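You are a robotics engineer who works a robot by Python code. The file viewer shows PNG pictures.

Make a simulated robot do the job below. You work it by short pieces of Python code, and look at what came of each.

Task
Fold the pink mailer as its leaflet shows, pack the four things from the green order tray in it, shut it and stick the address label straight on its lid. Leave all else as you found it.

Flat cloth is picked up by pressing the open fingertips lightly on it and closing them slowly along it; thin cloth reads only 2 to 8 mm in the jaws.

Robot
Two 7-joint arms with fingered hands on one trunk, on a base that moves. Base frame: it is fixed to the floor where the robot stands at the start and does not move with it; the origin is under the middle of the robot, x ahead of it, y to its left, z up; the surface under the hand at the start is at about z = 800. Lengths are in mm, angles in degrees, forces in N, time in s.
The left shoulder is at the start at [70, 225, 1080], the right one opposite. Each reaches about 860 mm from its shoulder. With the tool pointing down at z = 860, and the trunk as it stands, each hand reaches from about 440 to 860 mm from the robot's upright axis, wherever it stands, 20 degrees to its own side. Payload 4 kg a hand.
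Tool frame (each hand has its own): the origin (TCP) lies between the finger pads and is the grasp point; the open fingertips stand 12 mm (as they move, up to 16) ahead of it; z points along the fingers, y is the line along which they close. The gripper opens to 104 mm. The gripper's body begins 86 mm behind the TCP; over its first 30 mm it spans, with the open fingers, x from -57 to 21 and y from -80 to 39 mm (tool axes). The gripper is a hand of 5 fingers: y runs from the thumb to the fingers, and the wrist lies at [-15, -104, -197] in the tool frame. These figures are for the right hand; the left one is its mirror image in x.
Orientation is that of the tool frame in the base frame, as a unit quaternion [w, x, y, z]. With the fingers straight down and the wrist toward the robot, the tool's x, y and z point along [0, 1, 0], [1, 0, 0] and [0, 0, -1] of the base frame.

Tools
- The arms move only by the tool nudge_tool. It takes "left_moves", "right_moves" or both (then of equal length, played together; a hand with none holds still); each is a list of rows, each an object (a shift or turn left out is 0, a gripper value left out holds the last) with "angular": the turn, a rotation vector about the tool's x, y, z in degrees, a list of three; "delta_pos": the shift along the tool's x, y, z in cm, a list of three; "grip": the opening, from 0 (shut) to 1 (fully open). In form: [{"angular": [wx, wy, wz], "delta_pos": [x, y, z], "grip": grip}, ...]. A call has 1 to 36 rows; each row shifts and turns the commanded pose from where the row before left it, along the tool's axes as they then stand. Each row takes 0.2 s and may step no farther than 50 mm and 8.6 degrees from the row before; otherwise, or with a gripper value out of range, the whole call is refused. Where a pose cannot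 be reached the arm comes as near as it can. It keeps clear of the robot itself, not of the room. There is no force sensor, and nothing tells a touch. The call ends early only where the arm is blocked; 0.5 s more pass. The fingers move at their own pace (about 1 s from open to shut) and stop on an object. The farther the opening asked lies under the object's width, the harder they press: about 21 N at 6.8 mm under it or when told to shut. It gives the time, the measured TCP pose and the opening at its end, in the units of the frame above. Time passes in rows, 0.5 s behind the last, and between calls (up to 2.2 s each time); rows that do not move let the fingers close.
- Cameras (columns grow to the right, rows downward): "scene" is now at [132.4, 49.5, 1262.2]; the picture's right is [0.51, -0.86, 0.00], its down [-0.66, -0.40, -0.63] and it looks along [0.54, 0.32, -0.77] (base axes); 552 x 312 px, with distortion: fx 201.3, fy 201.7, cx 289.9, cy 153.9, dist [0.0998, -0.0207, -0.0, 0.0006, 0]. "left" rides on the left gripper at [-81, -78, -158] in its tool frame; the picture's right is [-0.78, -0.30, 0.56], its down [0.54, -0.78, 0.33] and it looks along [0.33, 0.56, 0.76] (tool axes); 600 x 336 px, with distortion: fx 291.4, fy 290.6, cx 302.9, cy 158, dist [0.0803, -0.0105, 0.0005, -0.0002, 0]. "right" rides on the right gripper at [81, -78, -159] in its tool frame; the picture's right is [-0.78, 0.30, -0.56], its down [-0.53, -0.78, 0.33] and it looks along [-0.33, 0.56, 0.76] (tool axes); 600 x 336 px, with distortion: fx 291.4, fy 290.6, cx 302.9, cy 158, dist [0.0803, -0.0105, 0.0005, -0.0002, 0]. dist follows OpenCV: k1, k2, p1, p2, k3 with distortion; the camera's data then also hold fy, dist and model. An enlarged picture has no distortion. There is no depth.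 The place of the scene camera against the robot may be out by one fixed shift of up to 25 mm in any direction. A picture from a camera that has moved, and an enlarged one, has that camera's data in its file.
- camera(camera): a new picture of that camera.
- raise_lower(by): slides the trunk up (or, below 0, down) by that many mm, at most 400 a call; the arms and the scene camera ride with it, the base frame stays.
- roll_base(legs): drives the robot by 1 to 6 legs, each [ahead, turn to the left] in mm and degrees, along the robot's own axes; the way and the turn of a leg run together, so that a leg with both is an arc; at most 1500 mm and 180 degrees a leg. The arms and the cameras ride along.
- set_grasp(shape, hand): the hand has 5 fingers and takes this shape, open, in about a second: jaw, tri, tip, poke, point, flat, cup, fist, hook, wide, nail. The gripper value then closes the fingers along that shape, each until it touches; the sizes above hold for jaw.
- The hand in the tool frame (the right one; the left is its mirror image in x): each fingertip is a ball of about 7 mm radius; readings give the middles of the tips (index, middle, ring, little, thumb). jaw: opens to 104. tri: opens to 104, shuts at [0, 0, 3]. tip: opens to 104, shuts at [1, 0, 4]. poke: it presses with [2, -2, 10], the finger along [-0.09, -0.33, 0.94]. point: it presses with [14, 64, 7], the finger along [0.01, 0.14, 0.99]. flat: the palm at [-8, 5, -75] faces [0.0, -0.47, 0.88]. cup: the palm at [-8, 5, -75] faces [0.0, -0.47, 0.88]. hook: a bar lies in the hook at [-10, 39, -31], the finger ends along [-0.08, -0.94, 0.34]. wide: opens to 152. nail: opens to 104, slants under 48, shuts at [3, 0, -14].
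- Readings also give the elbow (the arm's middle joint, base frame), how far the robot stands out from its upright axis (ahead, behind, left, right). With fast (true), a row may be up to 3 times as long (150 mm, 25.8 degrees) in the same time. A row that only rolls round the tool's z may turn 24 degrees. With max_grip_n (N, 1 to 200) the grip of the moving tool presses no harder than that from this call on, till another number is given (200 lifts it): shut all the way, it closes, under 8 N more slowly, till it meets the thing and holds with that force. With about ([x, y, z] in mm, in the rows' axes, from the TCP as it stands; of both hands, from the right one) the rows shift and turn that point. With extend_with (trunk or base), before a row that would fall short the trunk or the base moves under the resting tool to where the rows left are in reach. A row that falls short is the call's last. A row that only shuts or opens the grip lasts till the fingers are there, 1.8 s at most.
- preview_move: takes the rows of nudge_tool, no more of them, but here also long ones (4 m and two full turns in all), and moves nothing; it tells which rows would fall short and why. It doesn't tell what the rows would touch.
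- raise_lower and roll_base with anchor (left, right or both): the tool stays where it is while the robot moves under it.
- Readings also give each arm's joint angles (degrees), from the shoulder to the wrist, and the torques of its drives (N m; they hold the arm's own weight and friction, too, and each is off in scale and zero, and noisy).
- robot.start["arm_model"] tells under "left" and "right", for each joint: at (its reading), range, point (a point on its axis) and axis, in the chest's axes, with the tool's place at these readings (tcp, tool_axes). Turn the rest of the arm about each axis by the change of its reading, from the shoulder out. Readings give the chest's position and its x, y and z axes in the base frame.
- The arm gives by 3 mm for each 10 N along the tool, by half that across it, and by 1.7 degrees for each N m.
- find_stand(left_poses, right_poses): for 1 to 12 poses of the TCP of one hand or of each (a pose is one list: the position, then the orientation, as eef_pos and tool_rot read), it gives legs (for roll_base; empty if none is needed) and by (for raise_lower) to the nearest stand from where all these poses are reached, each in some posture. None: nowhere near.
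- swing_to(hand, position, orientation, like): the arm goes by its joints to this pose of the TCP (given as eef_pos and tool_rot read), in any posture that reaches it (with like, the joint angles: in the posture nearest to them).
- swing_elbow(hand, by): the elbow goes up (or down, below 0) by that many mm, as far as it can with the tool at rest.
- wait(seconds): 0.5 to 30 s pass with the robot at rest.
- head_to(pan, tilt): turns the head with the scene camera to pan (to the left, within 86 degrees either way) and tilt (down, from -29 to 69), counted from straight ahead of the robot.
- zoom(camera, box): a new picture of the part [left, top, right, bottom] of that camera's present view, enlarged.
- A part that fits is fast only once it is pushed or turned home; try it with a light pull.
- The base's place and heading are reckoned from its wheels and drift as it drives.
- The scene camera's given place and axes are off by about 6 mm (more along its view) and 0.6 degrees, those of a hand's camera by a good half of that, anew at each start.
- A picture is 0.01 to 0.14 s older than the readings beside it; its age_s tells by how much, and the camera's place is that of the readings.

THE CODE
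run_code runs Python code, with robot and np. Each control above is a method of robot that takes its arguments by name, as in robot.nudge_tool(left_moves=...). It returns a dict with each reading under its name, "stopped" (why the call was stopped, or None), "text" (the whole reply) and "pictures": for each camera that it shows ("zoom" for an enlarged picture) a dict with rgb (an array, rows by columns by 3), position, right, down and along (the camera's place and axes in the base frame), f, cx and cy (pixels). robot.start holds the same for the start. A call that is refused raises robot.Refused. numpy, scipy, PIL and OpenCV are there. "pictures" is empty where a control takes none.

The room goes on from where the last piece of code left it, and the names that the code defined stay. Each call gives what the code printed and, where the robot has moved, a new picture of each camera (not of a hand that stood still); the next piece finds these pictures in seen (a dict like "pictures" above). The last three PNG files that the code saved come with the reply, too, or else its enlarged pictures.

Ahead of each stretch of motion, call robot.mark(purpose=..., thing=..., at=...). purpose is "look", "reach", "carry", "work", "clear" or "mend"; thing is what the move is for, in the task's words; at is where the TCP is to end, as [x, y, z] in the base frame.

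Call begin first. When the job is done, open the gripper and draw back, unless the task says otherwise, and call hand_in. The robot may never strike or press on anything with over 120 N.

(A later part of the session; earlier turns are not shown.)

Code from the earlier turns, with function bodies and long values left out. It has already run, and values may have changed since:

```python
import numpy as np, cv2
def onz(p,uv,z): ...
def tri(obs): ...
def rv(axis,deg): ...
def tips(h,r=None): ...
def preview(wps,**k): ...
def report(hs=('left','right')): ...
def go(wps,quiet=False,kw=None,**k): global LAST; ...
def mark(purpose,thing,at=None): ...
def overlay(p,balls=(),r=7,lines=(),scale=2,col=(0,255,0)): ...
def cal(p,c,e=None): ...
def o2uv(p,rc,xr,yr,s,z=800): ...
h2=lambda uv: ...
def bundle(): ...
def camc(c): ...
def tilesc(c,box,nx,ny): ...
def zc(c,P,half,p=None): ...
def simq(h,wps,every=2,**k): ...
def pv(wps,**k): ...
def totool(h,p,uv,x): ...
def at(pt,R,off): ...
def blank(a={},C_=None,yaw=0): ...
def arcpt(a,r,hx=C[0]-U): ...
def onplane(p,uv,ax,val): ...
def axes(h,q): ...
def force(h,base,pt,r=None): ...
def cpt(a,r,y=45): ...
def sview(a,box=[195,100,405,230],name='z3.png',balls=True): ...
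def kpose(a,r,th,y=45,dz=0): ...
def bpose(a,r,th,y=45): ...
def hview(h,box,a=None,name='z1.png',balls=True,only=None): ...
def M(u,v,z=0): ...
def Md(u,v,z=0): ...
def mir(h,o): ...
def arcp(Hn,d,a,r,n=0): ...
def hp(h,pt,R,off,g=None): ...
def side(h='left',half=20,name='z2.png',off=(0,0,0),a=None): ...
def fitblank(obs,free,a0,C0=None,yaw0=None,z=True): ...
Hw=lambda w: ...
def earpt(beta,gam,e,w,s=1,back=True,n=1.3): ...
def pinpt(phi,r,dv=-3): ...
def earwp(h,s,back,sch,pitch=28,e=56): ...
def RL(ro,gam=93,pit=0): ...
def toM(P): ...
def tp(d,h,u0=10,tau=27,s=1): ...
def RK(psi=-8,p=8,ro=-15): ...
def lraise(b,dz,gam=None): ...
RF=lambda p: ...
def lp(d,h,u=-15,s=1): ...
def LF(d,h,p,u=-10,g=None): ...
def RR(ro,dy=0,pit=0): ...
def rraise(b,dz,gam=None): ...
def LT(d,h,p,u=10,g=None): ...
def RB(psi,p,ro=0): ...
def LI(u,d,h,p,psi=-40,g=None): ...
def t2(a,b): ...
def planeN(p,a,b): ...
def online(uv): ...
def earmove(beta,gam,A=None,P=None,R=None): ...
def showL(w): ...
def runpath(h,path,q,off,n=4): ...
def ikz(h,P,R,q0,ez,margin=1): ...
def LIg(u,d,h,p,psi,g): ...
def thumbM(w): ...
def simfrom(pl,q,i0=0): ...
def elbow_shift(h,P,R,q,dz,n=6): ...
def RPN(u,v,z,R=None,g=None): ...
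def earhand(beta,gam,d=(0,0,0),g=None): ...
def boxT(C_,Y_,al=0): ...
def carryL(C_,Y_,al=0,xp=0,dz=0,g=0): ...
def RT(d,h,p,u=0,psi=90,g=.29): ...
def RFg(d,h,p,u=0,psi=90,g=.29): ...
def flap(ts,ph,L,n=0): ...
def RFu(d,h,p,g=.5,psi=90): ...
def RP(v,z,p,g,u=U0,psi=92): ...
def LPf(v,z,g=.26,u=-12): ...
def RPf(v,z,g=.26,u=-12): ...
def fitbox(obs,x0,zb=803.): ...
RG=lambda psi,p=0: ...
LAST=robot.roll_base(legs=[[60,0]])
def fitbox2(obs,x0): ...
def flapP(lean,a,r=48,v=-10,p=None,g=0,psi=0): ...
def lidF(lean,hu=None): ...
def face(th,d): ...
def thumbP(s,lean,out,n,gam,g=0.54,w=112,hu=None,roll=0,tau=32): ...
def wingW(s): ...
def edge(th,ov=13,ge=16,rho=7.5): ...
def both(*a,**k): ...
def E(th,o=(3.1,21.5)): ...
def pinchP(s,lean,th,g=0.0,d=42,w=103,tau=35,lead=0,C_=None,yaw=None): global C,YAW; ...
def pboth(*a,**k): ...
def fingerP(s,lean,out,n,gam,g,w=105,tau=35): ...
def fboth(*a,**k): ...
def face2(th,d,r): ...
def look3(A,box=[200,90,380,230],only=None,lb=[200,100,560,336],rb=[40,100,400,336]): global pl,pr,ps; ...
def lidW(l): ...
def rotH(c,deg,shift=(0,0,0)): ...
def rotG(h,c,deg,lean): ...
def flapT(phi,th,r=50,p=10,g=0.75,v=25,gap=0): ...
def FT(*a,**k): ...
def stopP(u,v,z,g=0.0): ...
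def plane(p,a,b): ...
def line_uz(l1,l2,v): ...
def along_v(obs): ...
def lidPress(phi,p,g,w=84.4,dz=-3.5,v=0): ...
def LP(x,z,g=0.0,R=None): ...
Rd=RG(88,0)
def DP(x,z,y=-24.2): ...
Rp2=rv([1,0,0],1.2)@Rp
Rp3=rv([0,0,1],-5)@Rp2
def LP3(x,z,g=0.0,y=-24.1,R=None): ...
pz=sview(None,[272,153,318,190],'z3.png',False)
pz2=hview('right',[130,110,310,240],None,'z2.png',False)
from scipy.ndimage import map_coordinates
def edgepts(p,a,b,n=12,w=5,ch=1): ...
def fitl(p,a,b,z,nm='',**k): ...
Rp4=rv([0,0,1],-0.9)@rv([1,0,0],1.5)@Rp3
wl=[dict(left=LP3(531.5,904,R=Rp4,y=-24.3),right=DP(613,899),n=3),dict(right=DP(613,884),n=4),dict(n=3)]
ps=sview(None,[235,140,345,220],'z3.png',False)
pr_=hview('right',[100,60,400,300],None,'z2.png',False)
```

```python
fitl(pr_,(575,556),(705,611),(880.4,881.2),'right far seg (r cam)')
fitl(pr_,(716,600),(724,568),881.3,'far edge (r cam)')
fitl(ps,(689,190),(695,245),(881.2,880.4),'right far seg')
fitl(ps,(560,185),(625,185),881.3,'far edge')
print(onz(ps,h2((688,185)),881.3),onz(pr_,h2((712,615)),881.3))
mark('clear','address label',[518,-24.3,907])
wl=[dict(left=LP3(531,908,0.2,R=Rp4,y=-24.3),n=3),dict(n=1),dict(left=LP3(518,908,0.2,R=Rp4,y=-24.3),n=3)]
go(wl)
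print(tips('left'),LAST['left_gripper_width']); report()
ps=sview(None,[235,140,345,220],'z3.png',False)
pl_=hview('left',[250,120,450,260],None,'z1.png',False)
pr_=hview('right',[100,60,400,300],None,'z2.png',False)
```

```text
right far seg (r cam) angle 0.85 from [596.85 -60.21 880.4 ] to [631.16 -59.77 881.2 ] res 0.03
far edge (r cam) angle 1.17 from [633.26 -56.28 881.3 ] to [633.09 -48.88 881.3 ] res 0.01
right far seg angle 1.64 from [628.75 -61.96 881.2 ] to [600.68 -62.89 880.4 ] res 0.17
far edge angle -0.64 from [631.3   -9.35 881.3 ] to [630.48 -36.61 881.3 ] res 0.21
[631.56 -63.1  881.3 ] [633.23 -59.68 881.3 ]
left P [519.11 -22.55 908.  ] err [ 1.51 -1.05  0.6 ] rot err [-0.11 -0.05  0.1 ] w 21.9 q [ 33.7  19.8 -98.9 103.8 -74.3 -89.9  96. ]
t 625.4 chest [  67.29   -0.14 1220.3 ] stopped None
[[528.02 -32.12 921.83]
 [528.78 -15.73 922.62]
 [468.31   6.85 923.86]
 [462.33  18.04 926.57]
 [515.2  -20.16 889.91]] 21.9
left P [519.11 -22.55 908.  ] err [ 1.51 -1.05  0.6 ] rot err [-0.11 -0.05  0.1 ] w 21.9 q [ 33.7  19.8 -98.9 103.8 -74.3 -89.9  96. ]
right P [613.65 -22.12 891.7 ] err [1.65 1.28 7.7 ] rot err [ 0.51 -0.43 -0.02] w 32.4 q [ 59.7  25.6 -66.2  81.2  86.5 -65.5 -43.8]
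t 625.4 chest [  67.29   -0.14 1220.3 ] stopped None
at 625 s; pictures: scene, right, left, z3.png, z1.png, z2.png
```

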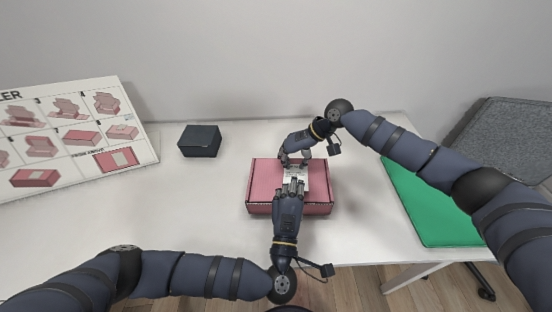

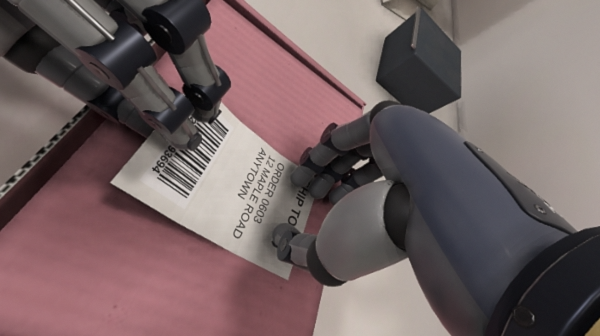

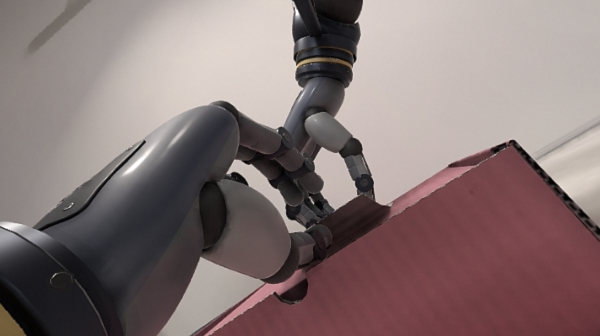

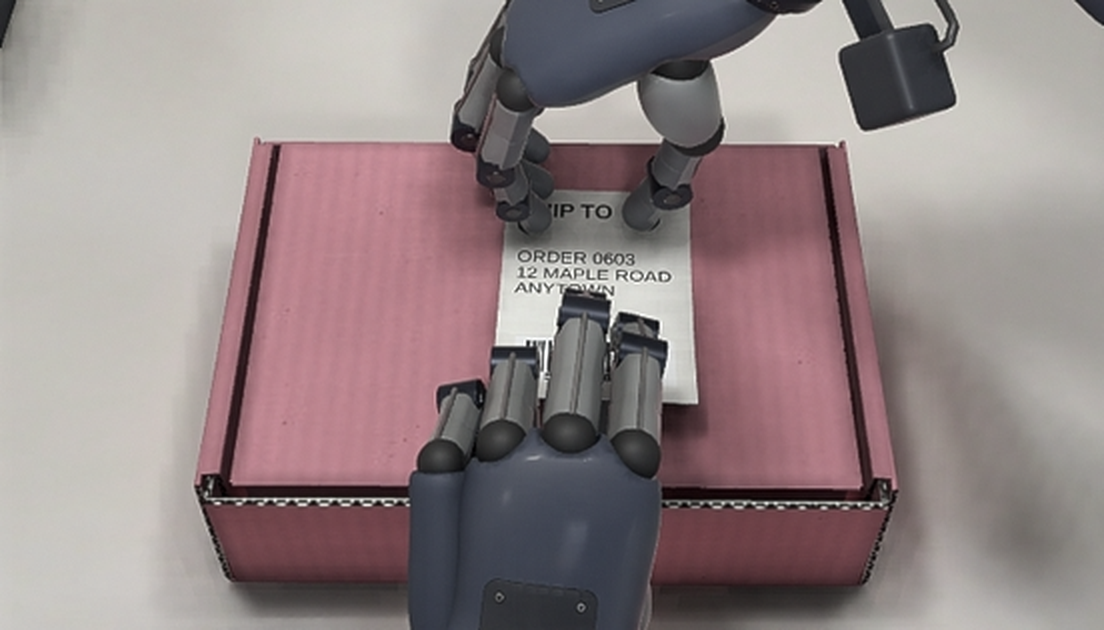

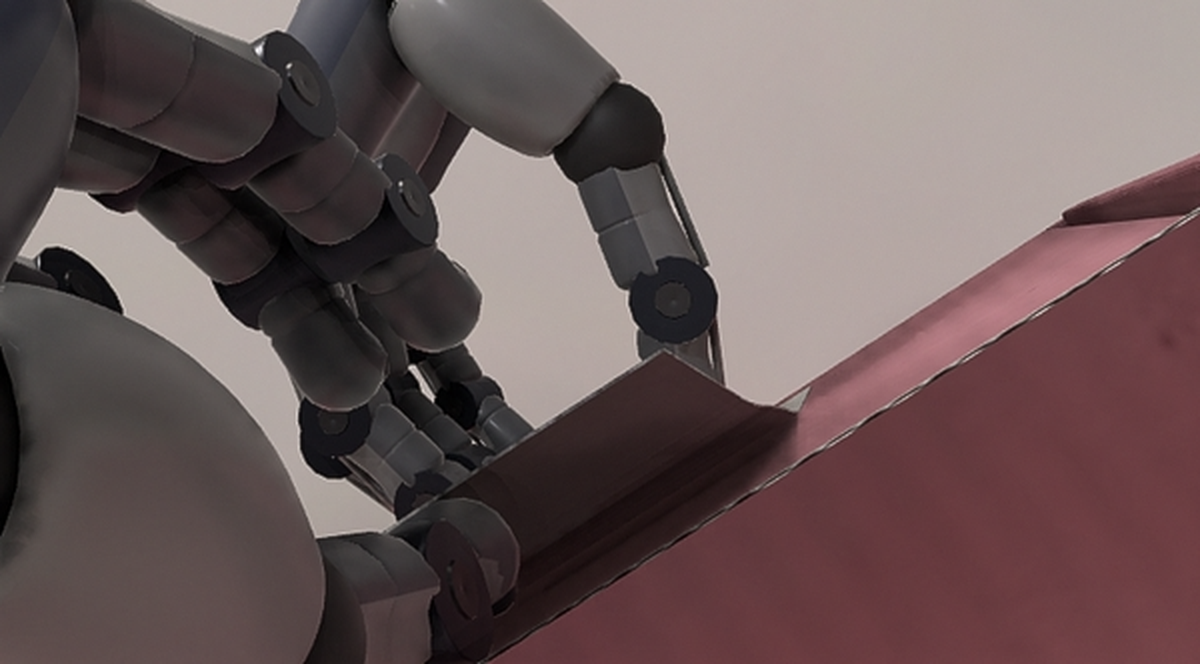

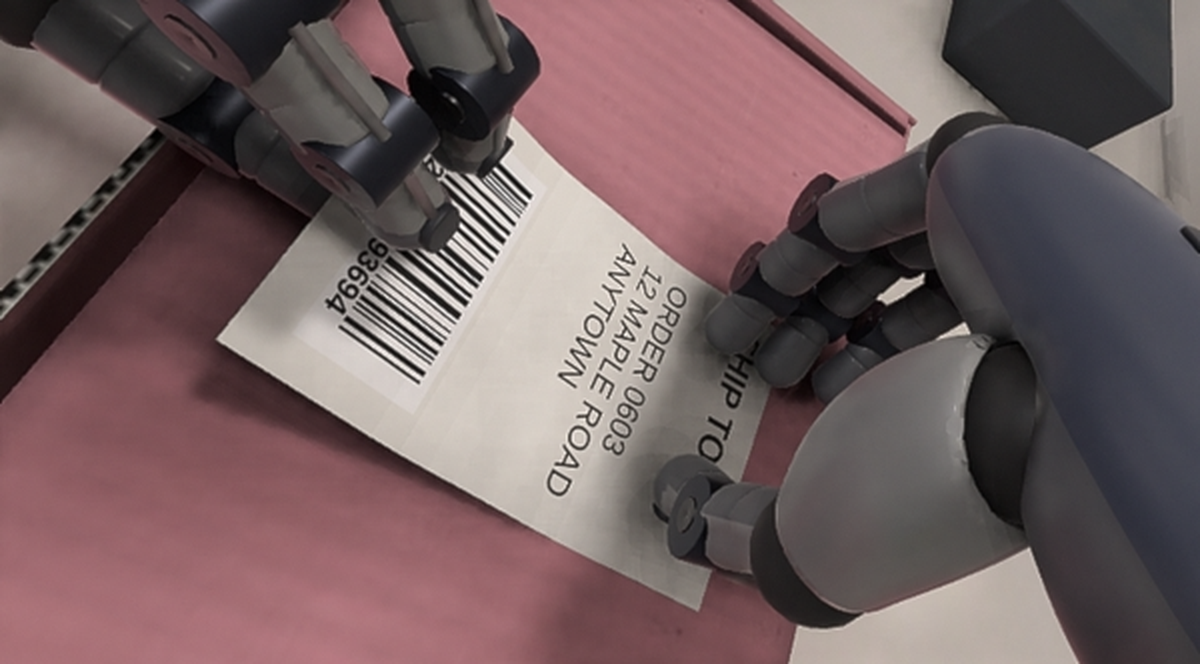

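```python
print('nearR',tri([(ps,h2((697,404))),(pr_,h2((217,340))),(pl_,h2((665,350)))]))
print('farR',tri([(ps,h2((689,191))),(pr_,h2((698,611))),(pl_,h2((810,385)))]),onz(ps,h2((689,191)),881.3),onz(pr_,h2((698,611)),881.3))
fitl(pr_,(560,543),(690,607),(880.4,881.2),'right far seg (r cam)')
fitl(pr_,(701,602),(710,572),881.3,'far edge (r cam)')
pz=sview(None,[272,153,318,195],'z3.png',False)
pl2=hview('left',[290,190,400,270],None,'z1.png',True)
pz2=hview('right',[105,90,240,200],None,'z2.png',True)
```

```text
nearR (array([515.08, -57.63, 898.39]), [0.9318133496488622, 1.8529958955612487, 1.008031299548259])
farR (array([626.96, -62.31, 882.06]), [1.0282724687732114, 1.7284387182435195, 0.8790124105758262]) [628.01 -63.39 881.3 ] [627.27 -60.41 881.3 ]
right far seg (r cam) angle -2.21 from [590.49 -58.99 880.4 ] to [625.01 -60.38 881.2 ] res 0.04
far edge (r cam) angle -2.17 from [627.36 -58.36 881.3 ] to [627.64 -51.39 881.3 ] res 0.02
at 625 s; pictures: z3.png, z1.png, z2.png
```

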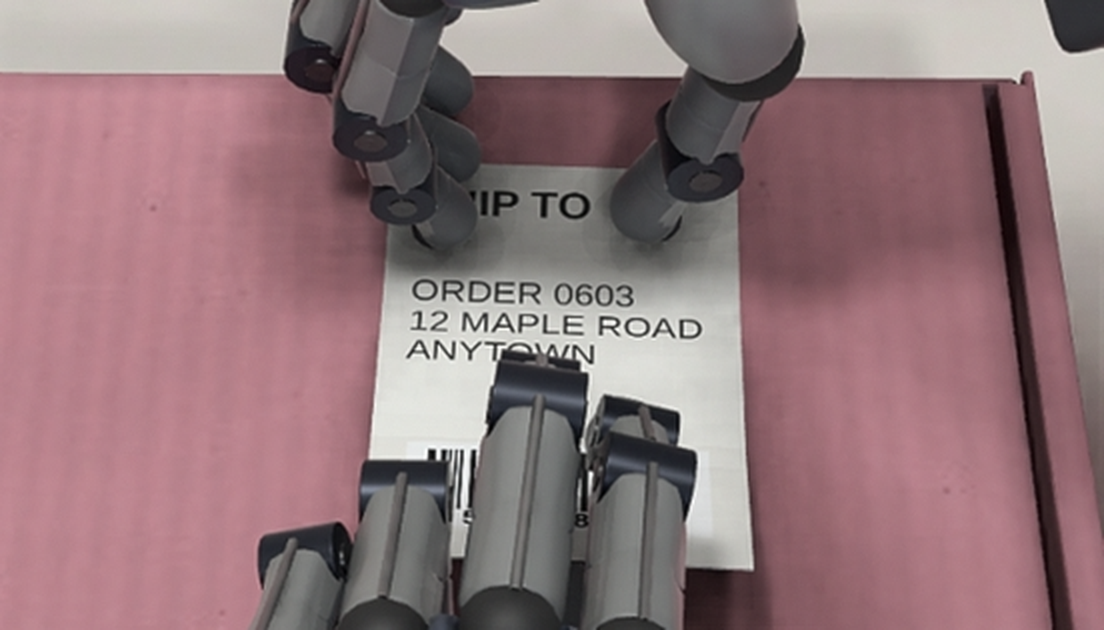

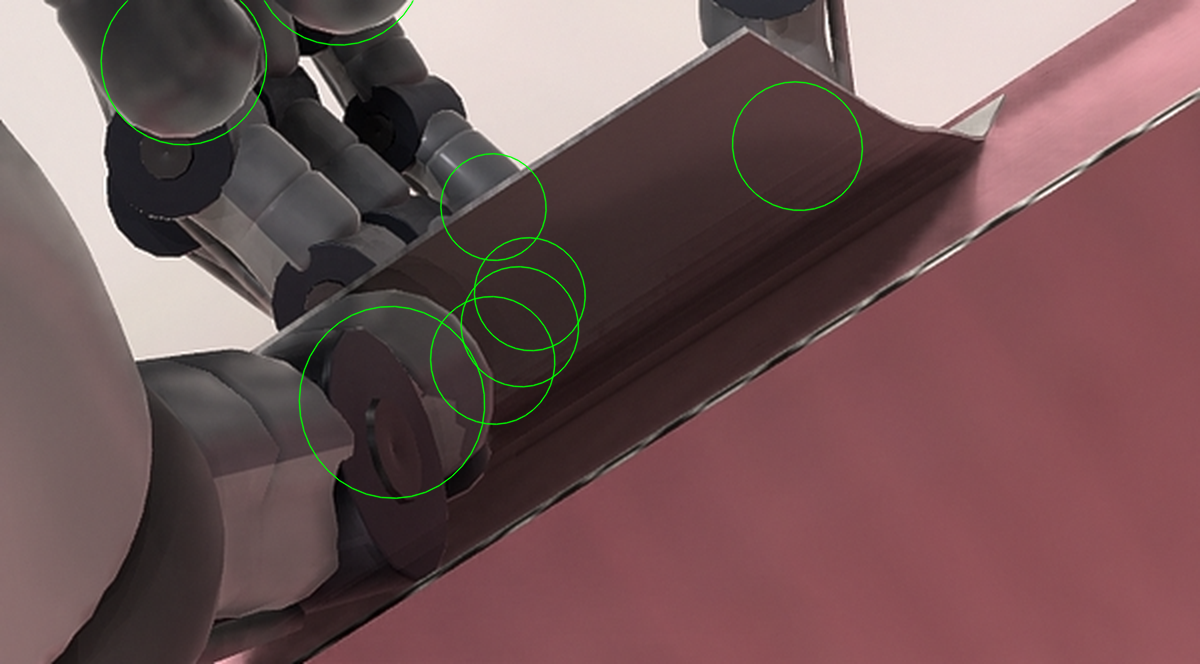

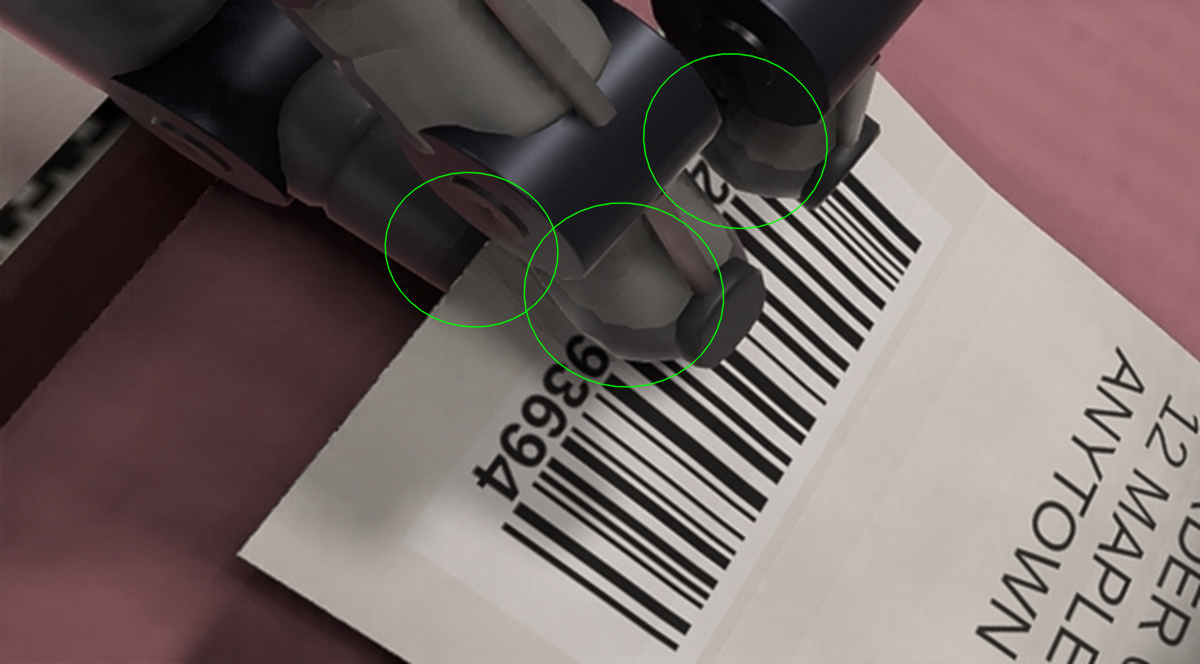

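```python
mark('clear','address label',[510,-27.8,908])
wl=[dict(left=LP3(519,908,0.2,R=Rp4,y=-28.3),n=2),dict(left=LP3(509,908,0.2,R=Rp4,y=-28.3),n=3)]
go(wl)
print(tips('left'),LAST['left_gripper_width']); report(); print(tips('right'))
pz=sview(None,[272,153,318,195],'z3.png',False)
pl_=hview('left',[250,140,450,280],None,'z1.png',False)
pr_=hview('right',[100,60,400,300],None,'z2.png',False)
```

```text
left P [510.67 -26.57 908.1 ] err [ 2.07 -1.07  0.7 ] rot err [-0.15  0.    0.16] w 21.9 q [ 32.7  19.1 -99.1 104.1 -75.2 -90.5  95.1]
t 626.8 chest [  67.29   -0.14 1220.3 ] stopped None
[[519.6  -36.11 921.92]
 [520.35 -19.72 922.7 ]
 [459.86   2.79 923.99]
 [453.86  13.98 926.69]
 [506.18 -25.33 889.9 ]] 21.9
left P [510.67 -26.57 908.1 ] err [ 2.07 -1.07  0.7 ] rot err [-0.15  0.    0.16] w 21.9 q [ 32.7  19.1 -99.1 104.1 -75.2 -90.5  95.1]
right P [613.65 -22.12 891.7 ] err [1.65 1.28 7.7 ] rot err [ 0.51 -0.43 -0.02] w 32.4 q [ 59.7  25.6 -66.2  81.2  86.5 -65.5 -43.8]
t 626.8 chest [  67.29   -0.14 1220.3 ] stopped None
[[608.54  -0.39 887.85]
 [625.74  -0.31 889.29]
 [643.29   1.25 891.93]
 [656.66   2.57 904.05]
 [611.25 -42.43 889.1 ]]
at 627 s; pictures: scene, left, z3.png, z1.png, z2.png
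```

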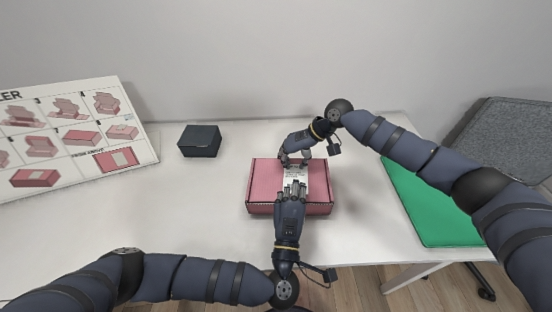

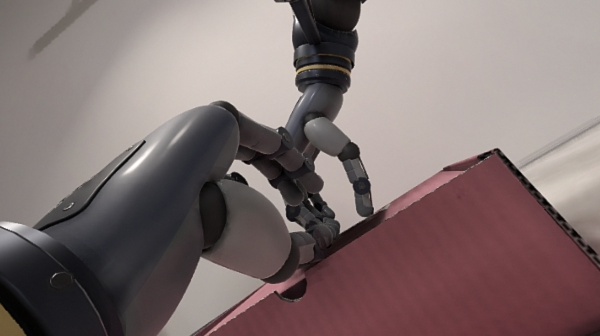

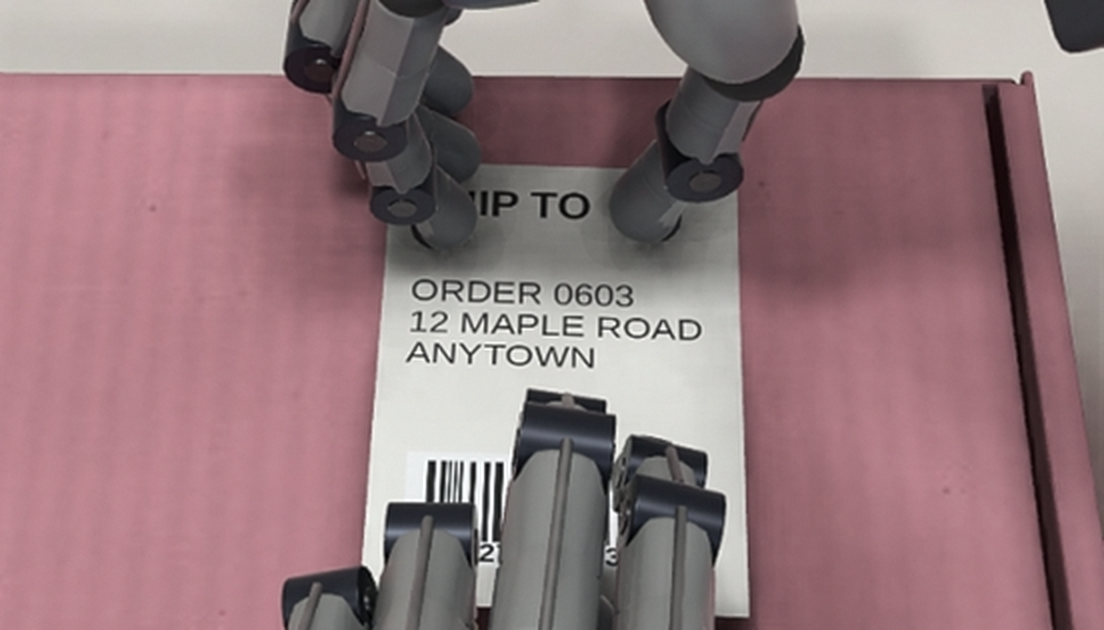

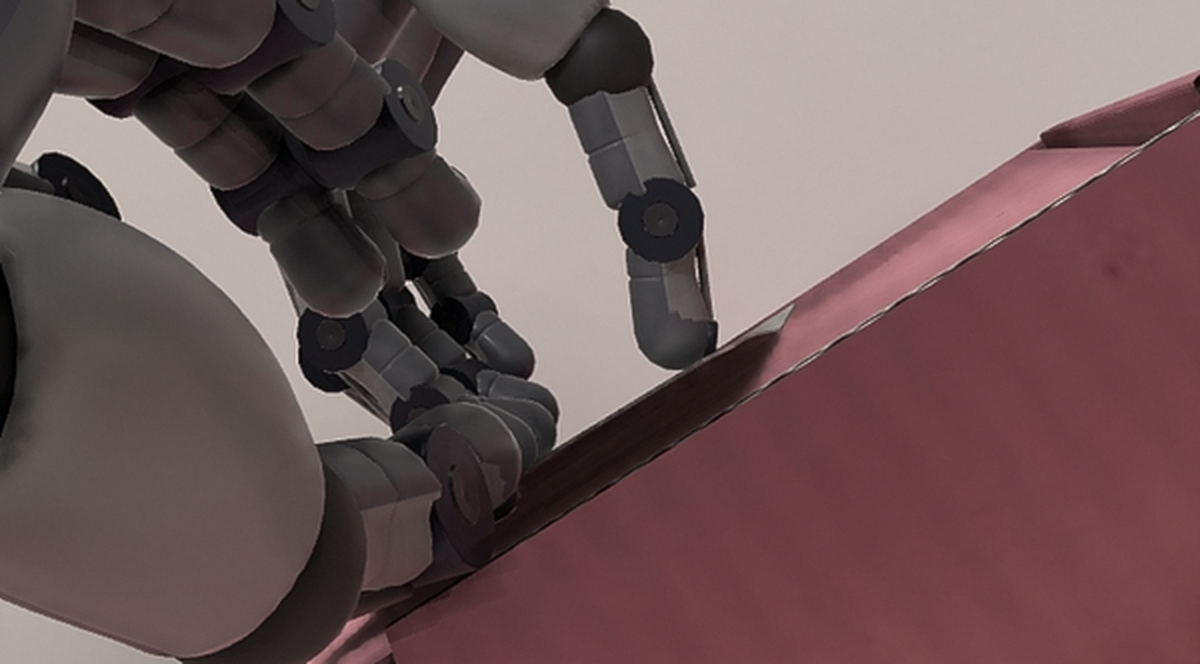

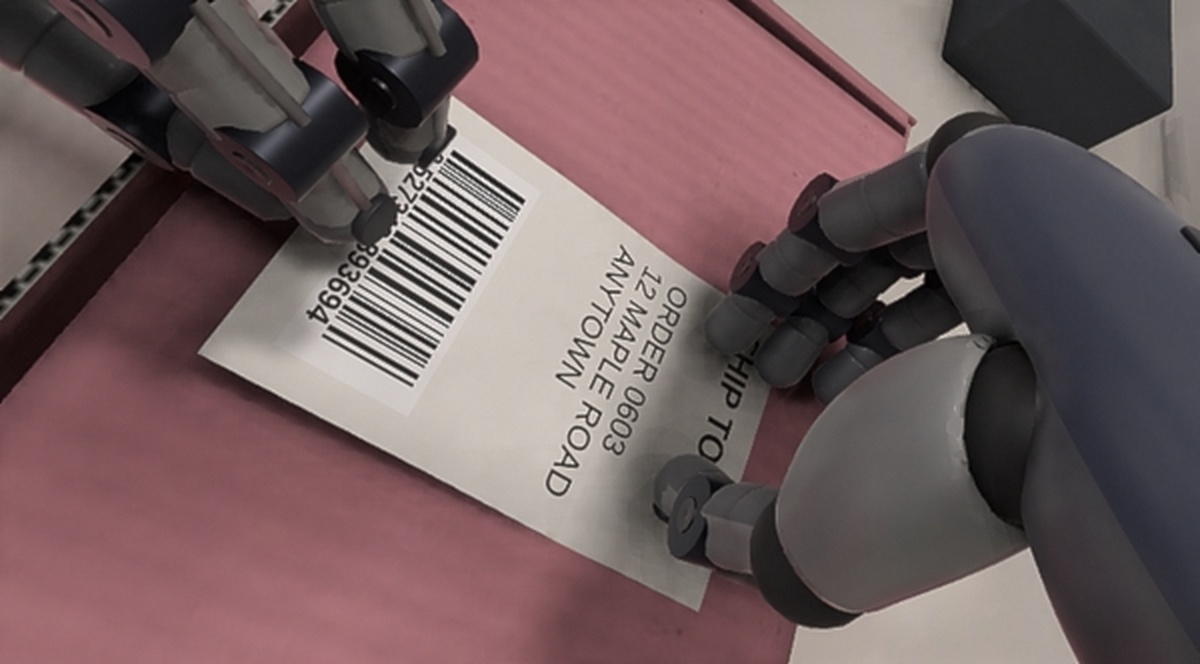

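```python
fitl(pz,(387,225),(378,330),(881,880.3),'left far seg')
fitl(pz,(737,200),(741,320),(881,880.3),'right far seg')
fitl(pz,(378,335),(370,455),(880.3,881),'left mid seg')
fitl(pz,(500,165),(625,168),881.3,'far edge')
fitl(pz,(20,73),(260,74),882,'lid back L')
fitl(pz,(830,78),(970,79),882,'lid back R')
ps=sview(None,[235,140,345,220],'z3.png',False)
fitl(ps,(250,486),(400,486),877.3,'lid front L')
fitl(ps,(700,487),(850,487),877.3,'lid front R')
fitl(ps,(277,160),(233,470),(882,877.3),'lid left',w=2)
fitl(ps,(821,160),(861,470),(882,877.3),'lid right',w=2)
print('nearR',tri([(pz,h2((749,616))),(pr_,h2((198,352)))]))
```

```text
left far seg angle -2.36 from [612.01  13.38 881.  ] to [584.53  14.54 880.3 ] res 0.05
right far seg angle -2.30 from [618.86 -63.12 881.  ] to [587.09 -61.75 880.3 ] res 0.06
left mid seg angle -2.61 from [583.24  14.54 880.3 ] to [552.77  15.94 881.  ] res 0.06
far edge angle -2.21 from [628.68 -11.24 881.3 ] to [627.69 -38.82 881.3 ] res 0.04
lid back L angle -0.27 from [654.89  97.27 882.  ] to [654.51  42.92 882.  ] res 0.07
lid back R angle -0.44 from [653.27 -86.04 882.  ] to [ 653.07 -117.7   882.  ] res 0.03
lid front L angle -0.17 from [493.82 104.25 877.3 ] to [493.66  49.56 877.3 ] res 0.02
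lid front R angle -0.41 from [492.7  -59.77 877.3 ] to [ 492.27 -114.38  877.3 ] res 0.10
lid left angle -0.61 from [644.37 110.42 882.  ] to [500.15 111.99 877.3 ] res 0.08
lid right angle -0.40 from [ 644.17 -119.85  882.  ] to [ 499.75 -118.9   877.3 ] res 0.10
nearR (array([512.23, -57.4 , 887.5 ]), [1.419565383059289, 1.4195653830592947])
at 627 s; pictures: z3.png
```

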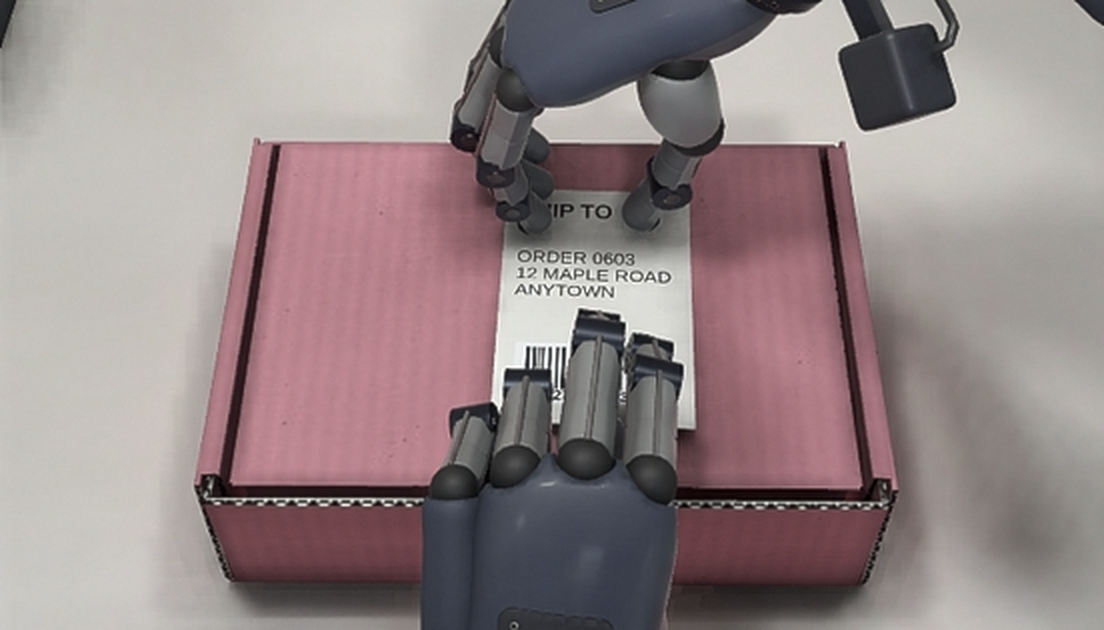

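```python
mark('work','address label',[513,-31,908])
wl=[dict(right=DP(610,902),n=3),dict(left=LP3(513,908,0.2,R=Rp4,y=-32.3),n=3)]
go(wl)
print(tips('left'),LAST['left_gripper_width']); print(tips('right'))
pz=sview(None,[272,153,318,195],'z3.png',False)
pl_=hview('left',[250,140,450,280],None,'z1.png',False)
pr_=hview('right',[100,60,400,300],None,'z2.png',False)
```

```text
left P [513.69 -32.09 908.1 ] err [ 1.09 -2.59  0.7 ] rot err [-0.2   0.08  0.12] w 21.9 q [ 32.9  18.4 -98.7 103.4 -74.9 -90.1  95.1]
right P [611.06 -22.38 905.1 ] err [2.06 1.02 3.1 ] rot err [ 0.41 -0.3  -0.15] w 34.3 q [ 60.5  26.3 -65.8  83.2  86.5 -66.8 -41.9]
t 628.8 chest [  67.66   -0.98 1220.9 ] stopped None
[[522.64 -41.63 921.92]
 [523.39 -25.24 922.68]
 [462.92  -2.68 924.03]
 [456.94   8.51 926.73]
 [509.17 -30.86 889.91]] 21.9
[[606.3    2.14 901.55]
 [622.59   1.63 901.63]
 [640.76   0.93 905.22]
 [654.16   2.24 917.31]
 [610.34 -47.35 901.92]]
at 629 s; pictures: scene, right, left, z3.png, z1.png, z2.png
```

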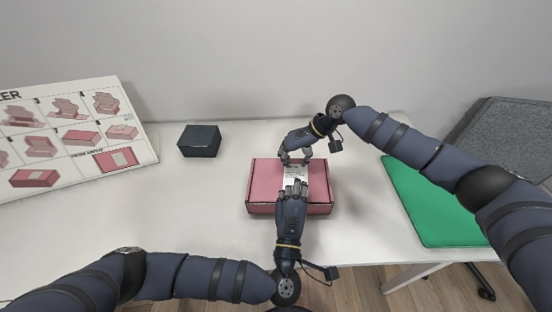

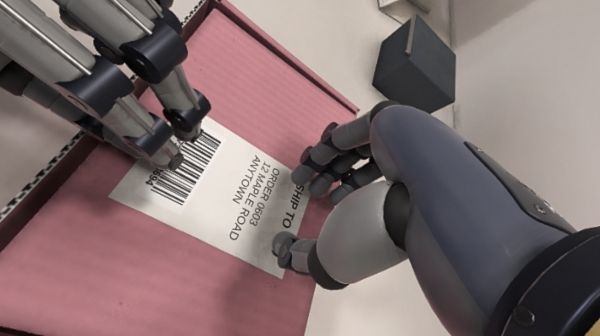

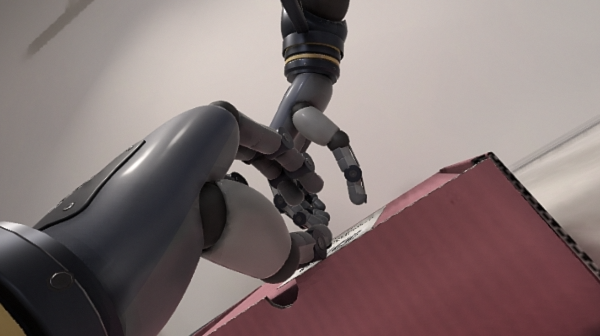

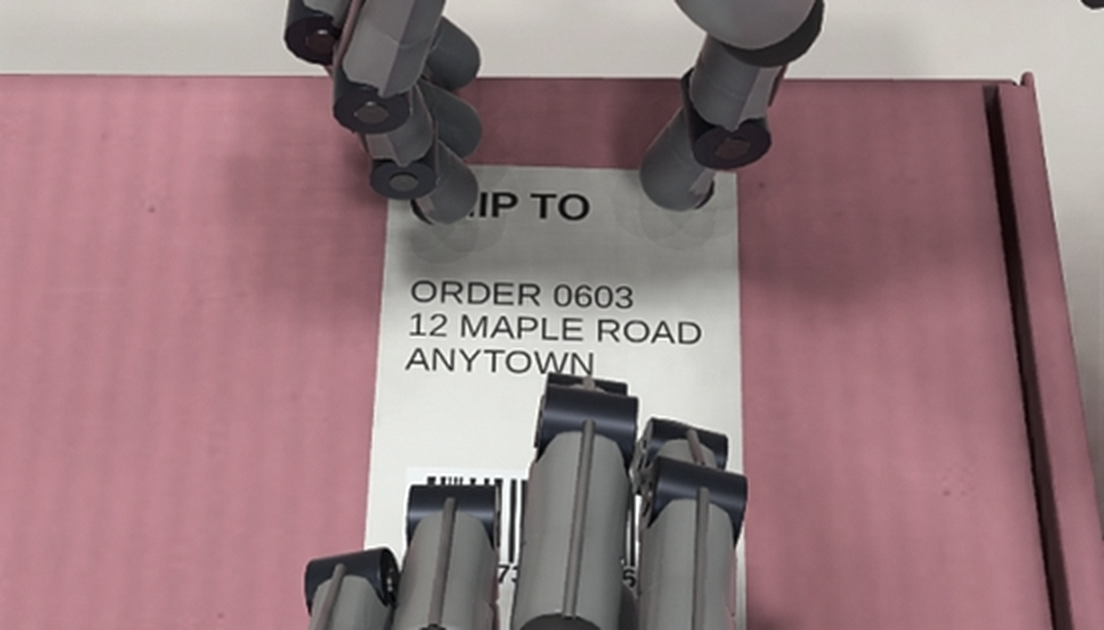

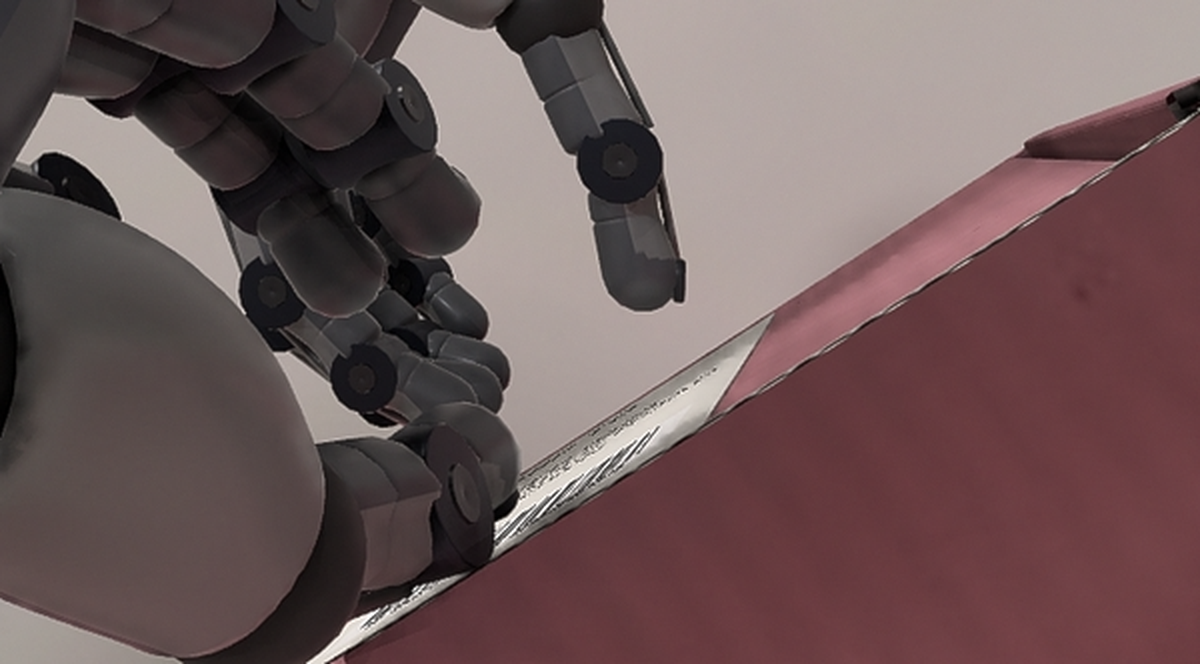

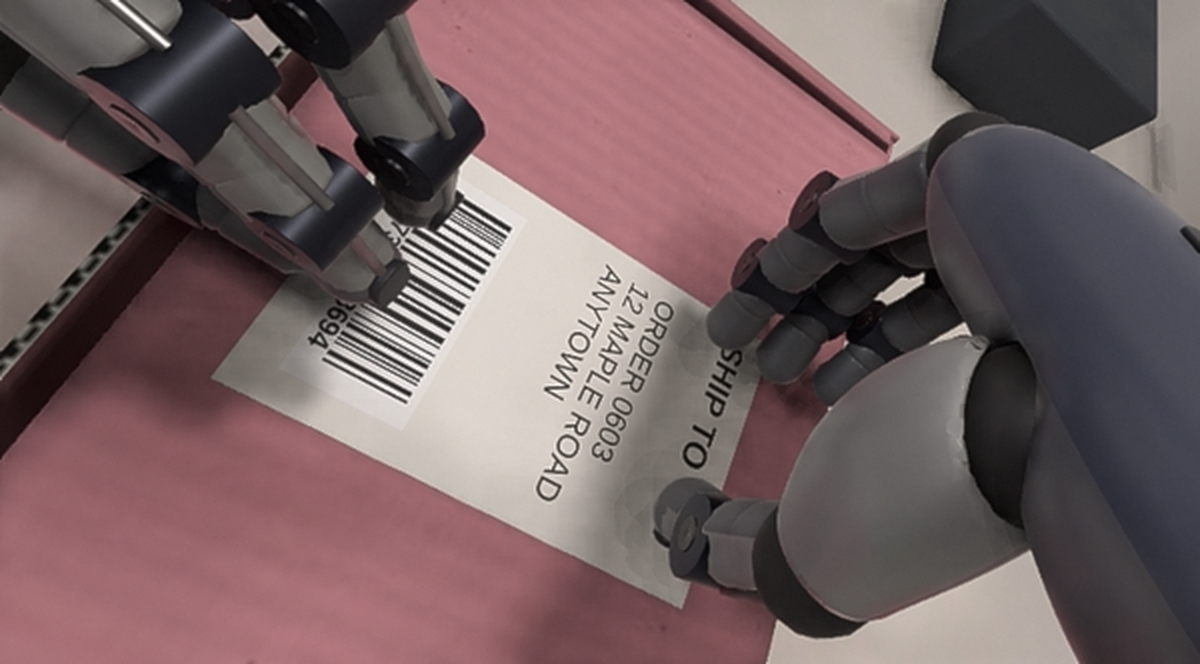

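```python
pz_ref=pz; ps_ref=sview(None,[235,140,345,220],'z3.png',False)
def DG(x,z,y,g): return (np.array([x,y,z])+[-1.5,-0.3,0],Rd,g)
wl=[dict(left=((480,-22,930),Rp4,0.2),right=DG(598,906,-23.5,0.2),n=2),
    dict(left=((430,60,950),Rp2,0.2),right=DG(568,898,-23.3,0.05),n=4)]
simq('left',wl,2)
mark('reach','address label',[568,-23.3,898])
go(wl,quiet=True)
mark('work','address label',[568,-23.3,890])
wl=[dict(right=DG(568,883.5,-23.3,0.05),n=3),dict(n=2),dict(right=DG(568,883.5,-23.3,0.42),n=5)]
go(wl)
print(tips('right'))
pz=sview(None,[272,153,318,195],'z3.png',False)
pr_=hview('right',[100,60,400,300],None,'z2.png',False)
```

```text
0 [496.3  -25.75 918.7 ] [ 32.12  19.96 -99.67 107.57 -76.14 -91.57  92.5 ] e0 elb [303.23 317.95 950.95]
2 [467.5  -1.5 935. ] [  30.27   23.39 -101.22  114.75  -79.27  -95.19   88.72] e0 elb [290.8  336.83 950.85]
4 [442.5  39.5 945. ] [  27.94   28.73 -102.91  121.11  -83.52  -99.38   87.25] e0 elb [273.63 365.32 955.1 ]
5 [430.  60. 950.] [  26.73   31.45 -103.88  124.02  -85.87 -101.38   86.76] e0 elb [264.5  379.43 958.48]
right P [568.45 -22.24 890.6 ] err [1.95 1.36 7.1 ] rot err [ 0.3  -0.28 -0.15] w 49.8 q [ 56.7  30.  -67.   92.9  82.5 -64.2 -36.3]
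t 633.4 chest [  67.04    0.77 1220.9 ] stopped None
[[563.66   9.58 886.84]
 [580.45   9.15 887.02]
 [597.36   4.1  890.28]
 [612.09   6.38 903.07]
 [567.65 -54.62 887.93]]
at 633 s; pictures: scene, right, left, z3.png, z2.png
```

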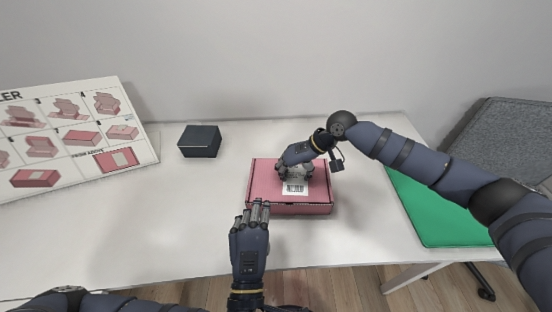

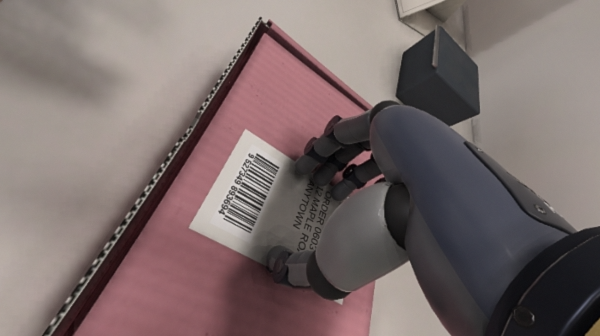

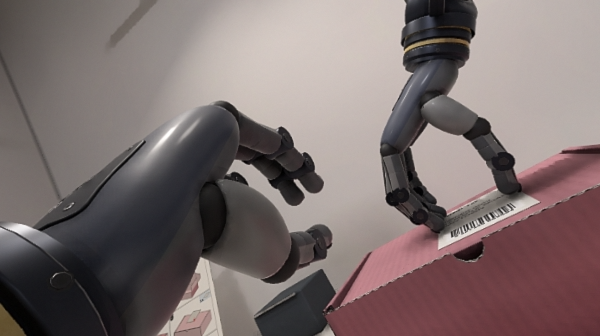

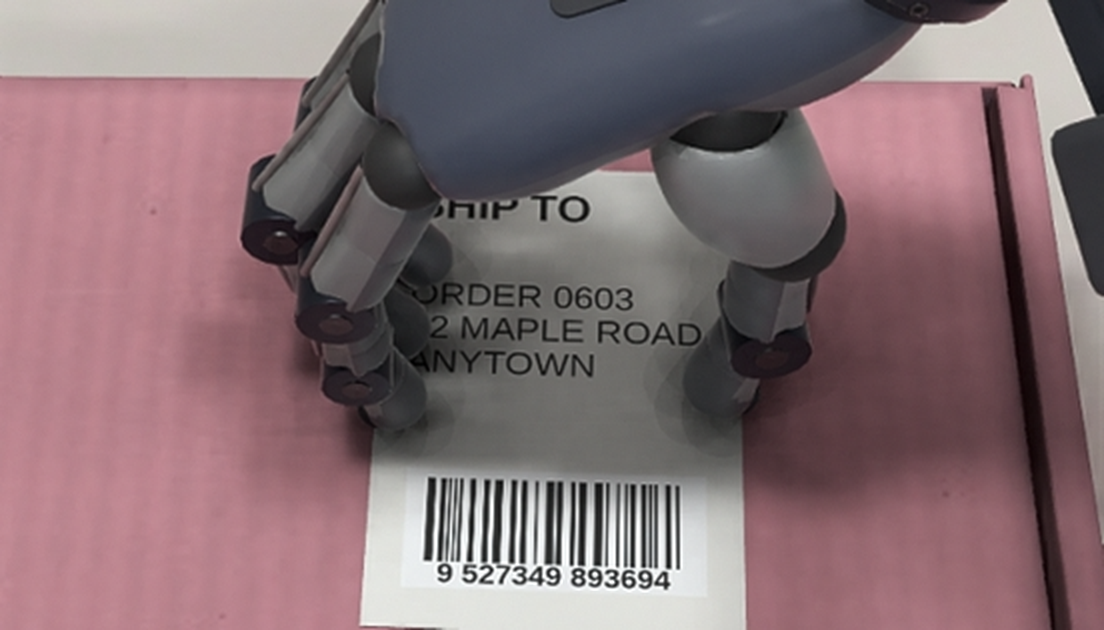

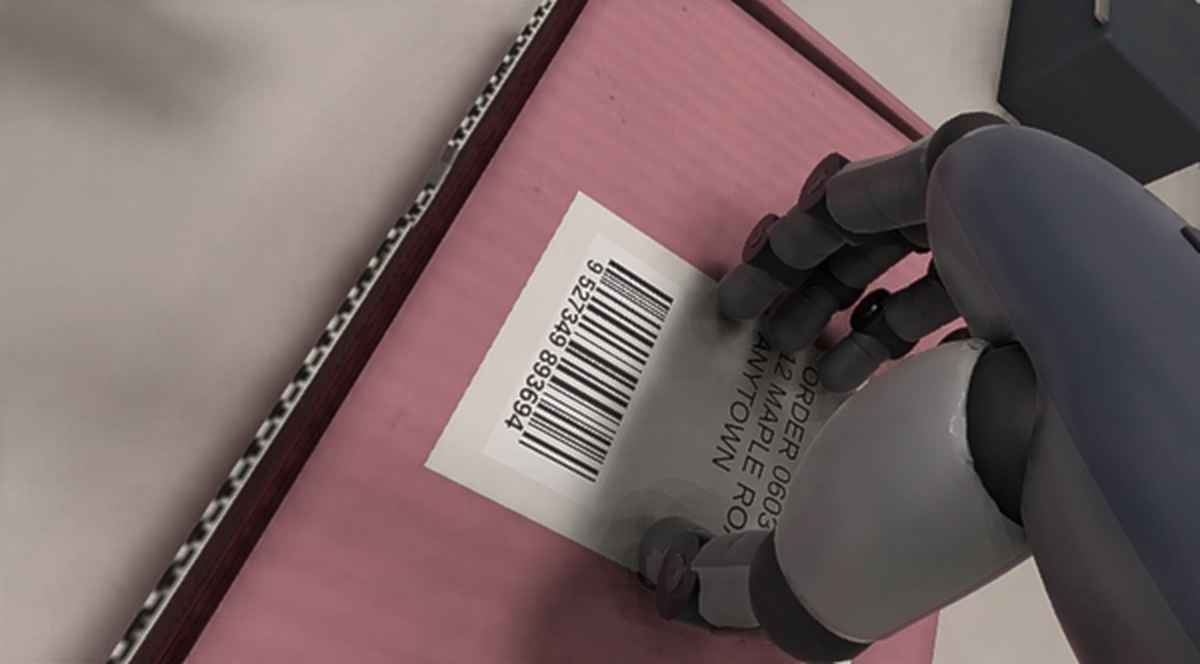

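```python
mark('work','address label',[530,-22,889])
wl=[dict(right=DG(566,898,-23.3,0.42),n=2),dict(right=DG(530,897,-22,0.05),n=3),
    dict(right=DG(530,882.5,-22,0.05),n=3),dict(n=2),dict(right=DG(530,882.5,-22,0.40),n=5)]
simq('right',wl,4)
go(wl)
print(tips('right'))
pz=sview(None,[272,153,318,195],'z3.png',False)
pr_=hview('right',[100,60,400,300],None,'z2.png',False)
pl_=hview('left',[320,100,600,336],None,'z1.png',False)
```

```text
0 [565.5  -23.6  890.75] [ 56.89  30.1  -67.04  93.01  82.77 -64.75 -36.02] e0 elb [ 388.05 -374.04 1066.36]
4 [528.5 -22.3 897. ] [ 55.42  33.22 -67.66 102.11  79.84 -64.25 -29.52] e0 elb [ 376.86 -389.81 1064.65]
8 [528.5 -22.3 882.5] [ 54.17  33.02 -68.28 101.02  79.08 -62.96 -30.72] e0 elb [ 373.79 -388.72 1058.93]
12 [528.5 -22.3 882.5] [ 54.17  33.02 -68.28 101.02  79.08 -62.96 -30.72] e0 elb [ 373.79 -388.72 1058.93]
14 [528.5 -22.3 882.5] [ 54.17  33.02 -68.28 101.02  79.08 -62.96 -30.72] e0 elb [ 373.79 -388.72 1058.93]
right P [529.49 -22.79 887.9 ] err [ 0.99 -0.49  5.4 ] rot err [ 0.41 -0.3  -0.26] w 45.7 q [ 55.1  33.6 -68.7 101.8  79.7 -62.3 -30.1]
t 637.5 chest [  67.16   -0.21 1220.5 ] stopped None
[[524.28   1.95 885.55]
 [542.19   6.95 885.18]
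 [558.45   3.49 887.64]
 [573.19   5.71 900.44]
 [528.23 -55.24 884.26]]
at 638 s; pictures: scene, right, z3.png, z2.png, z1.png
```

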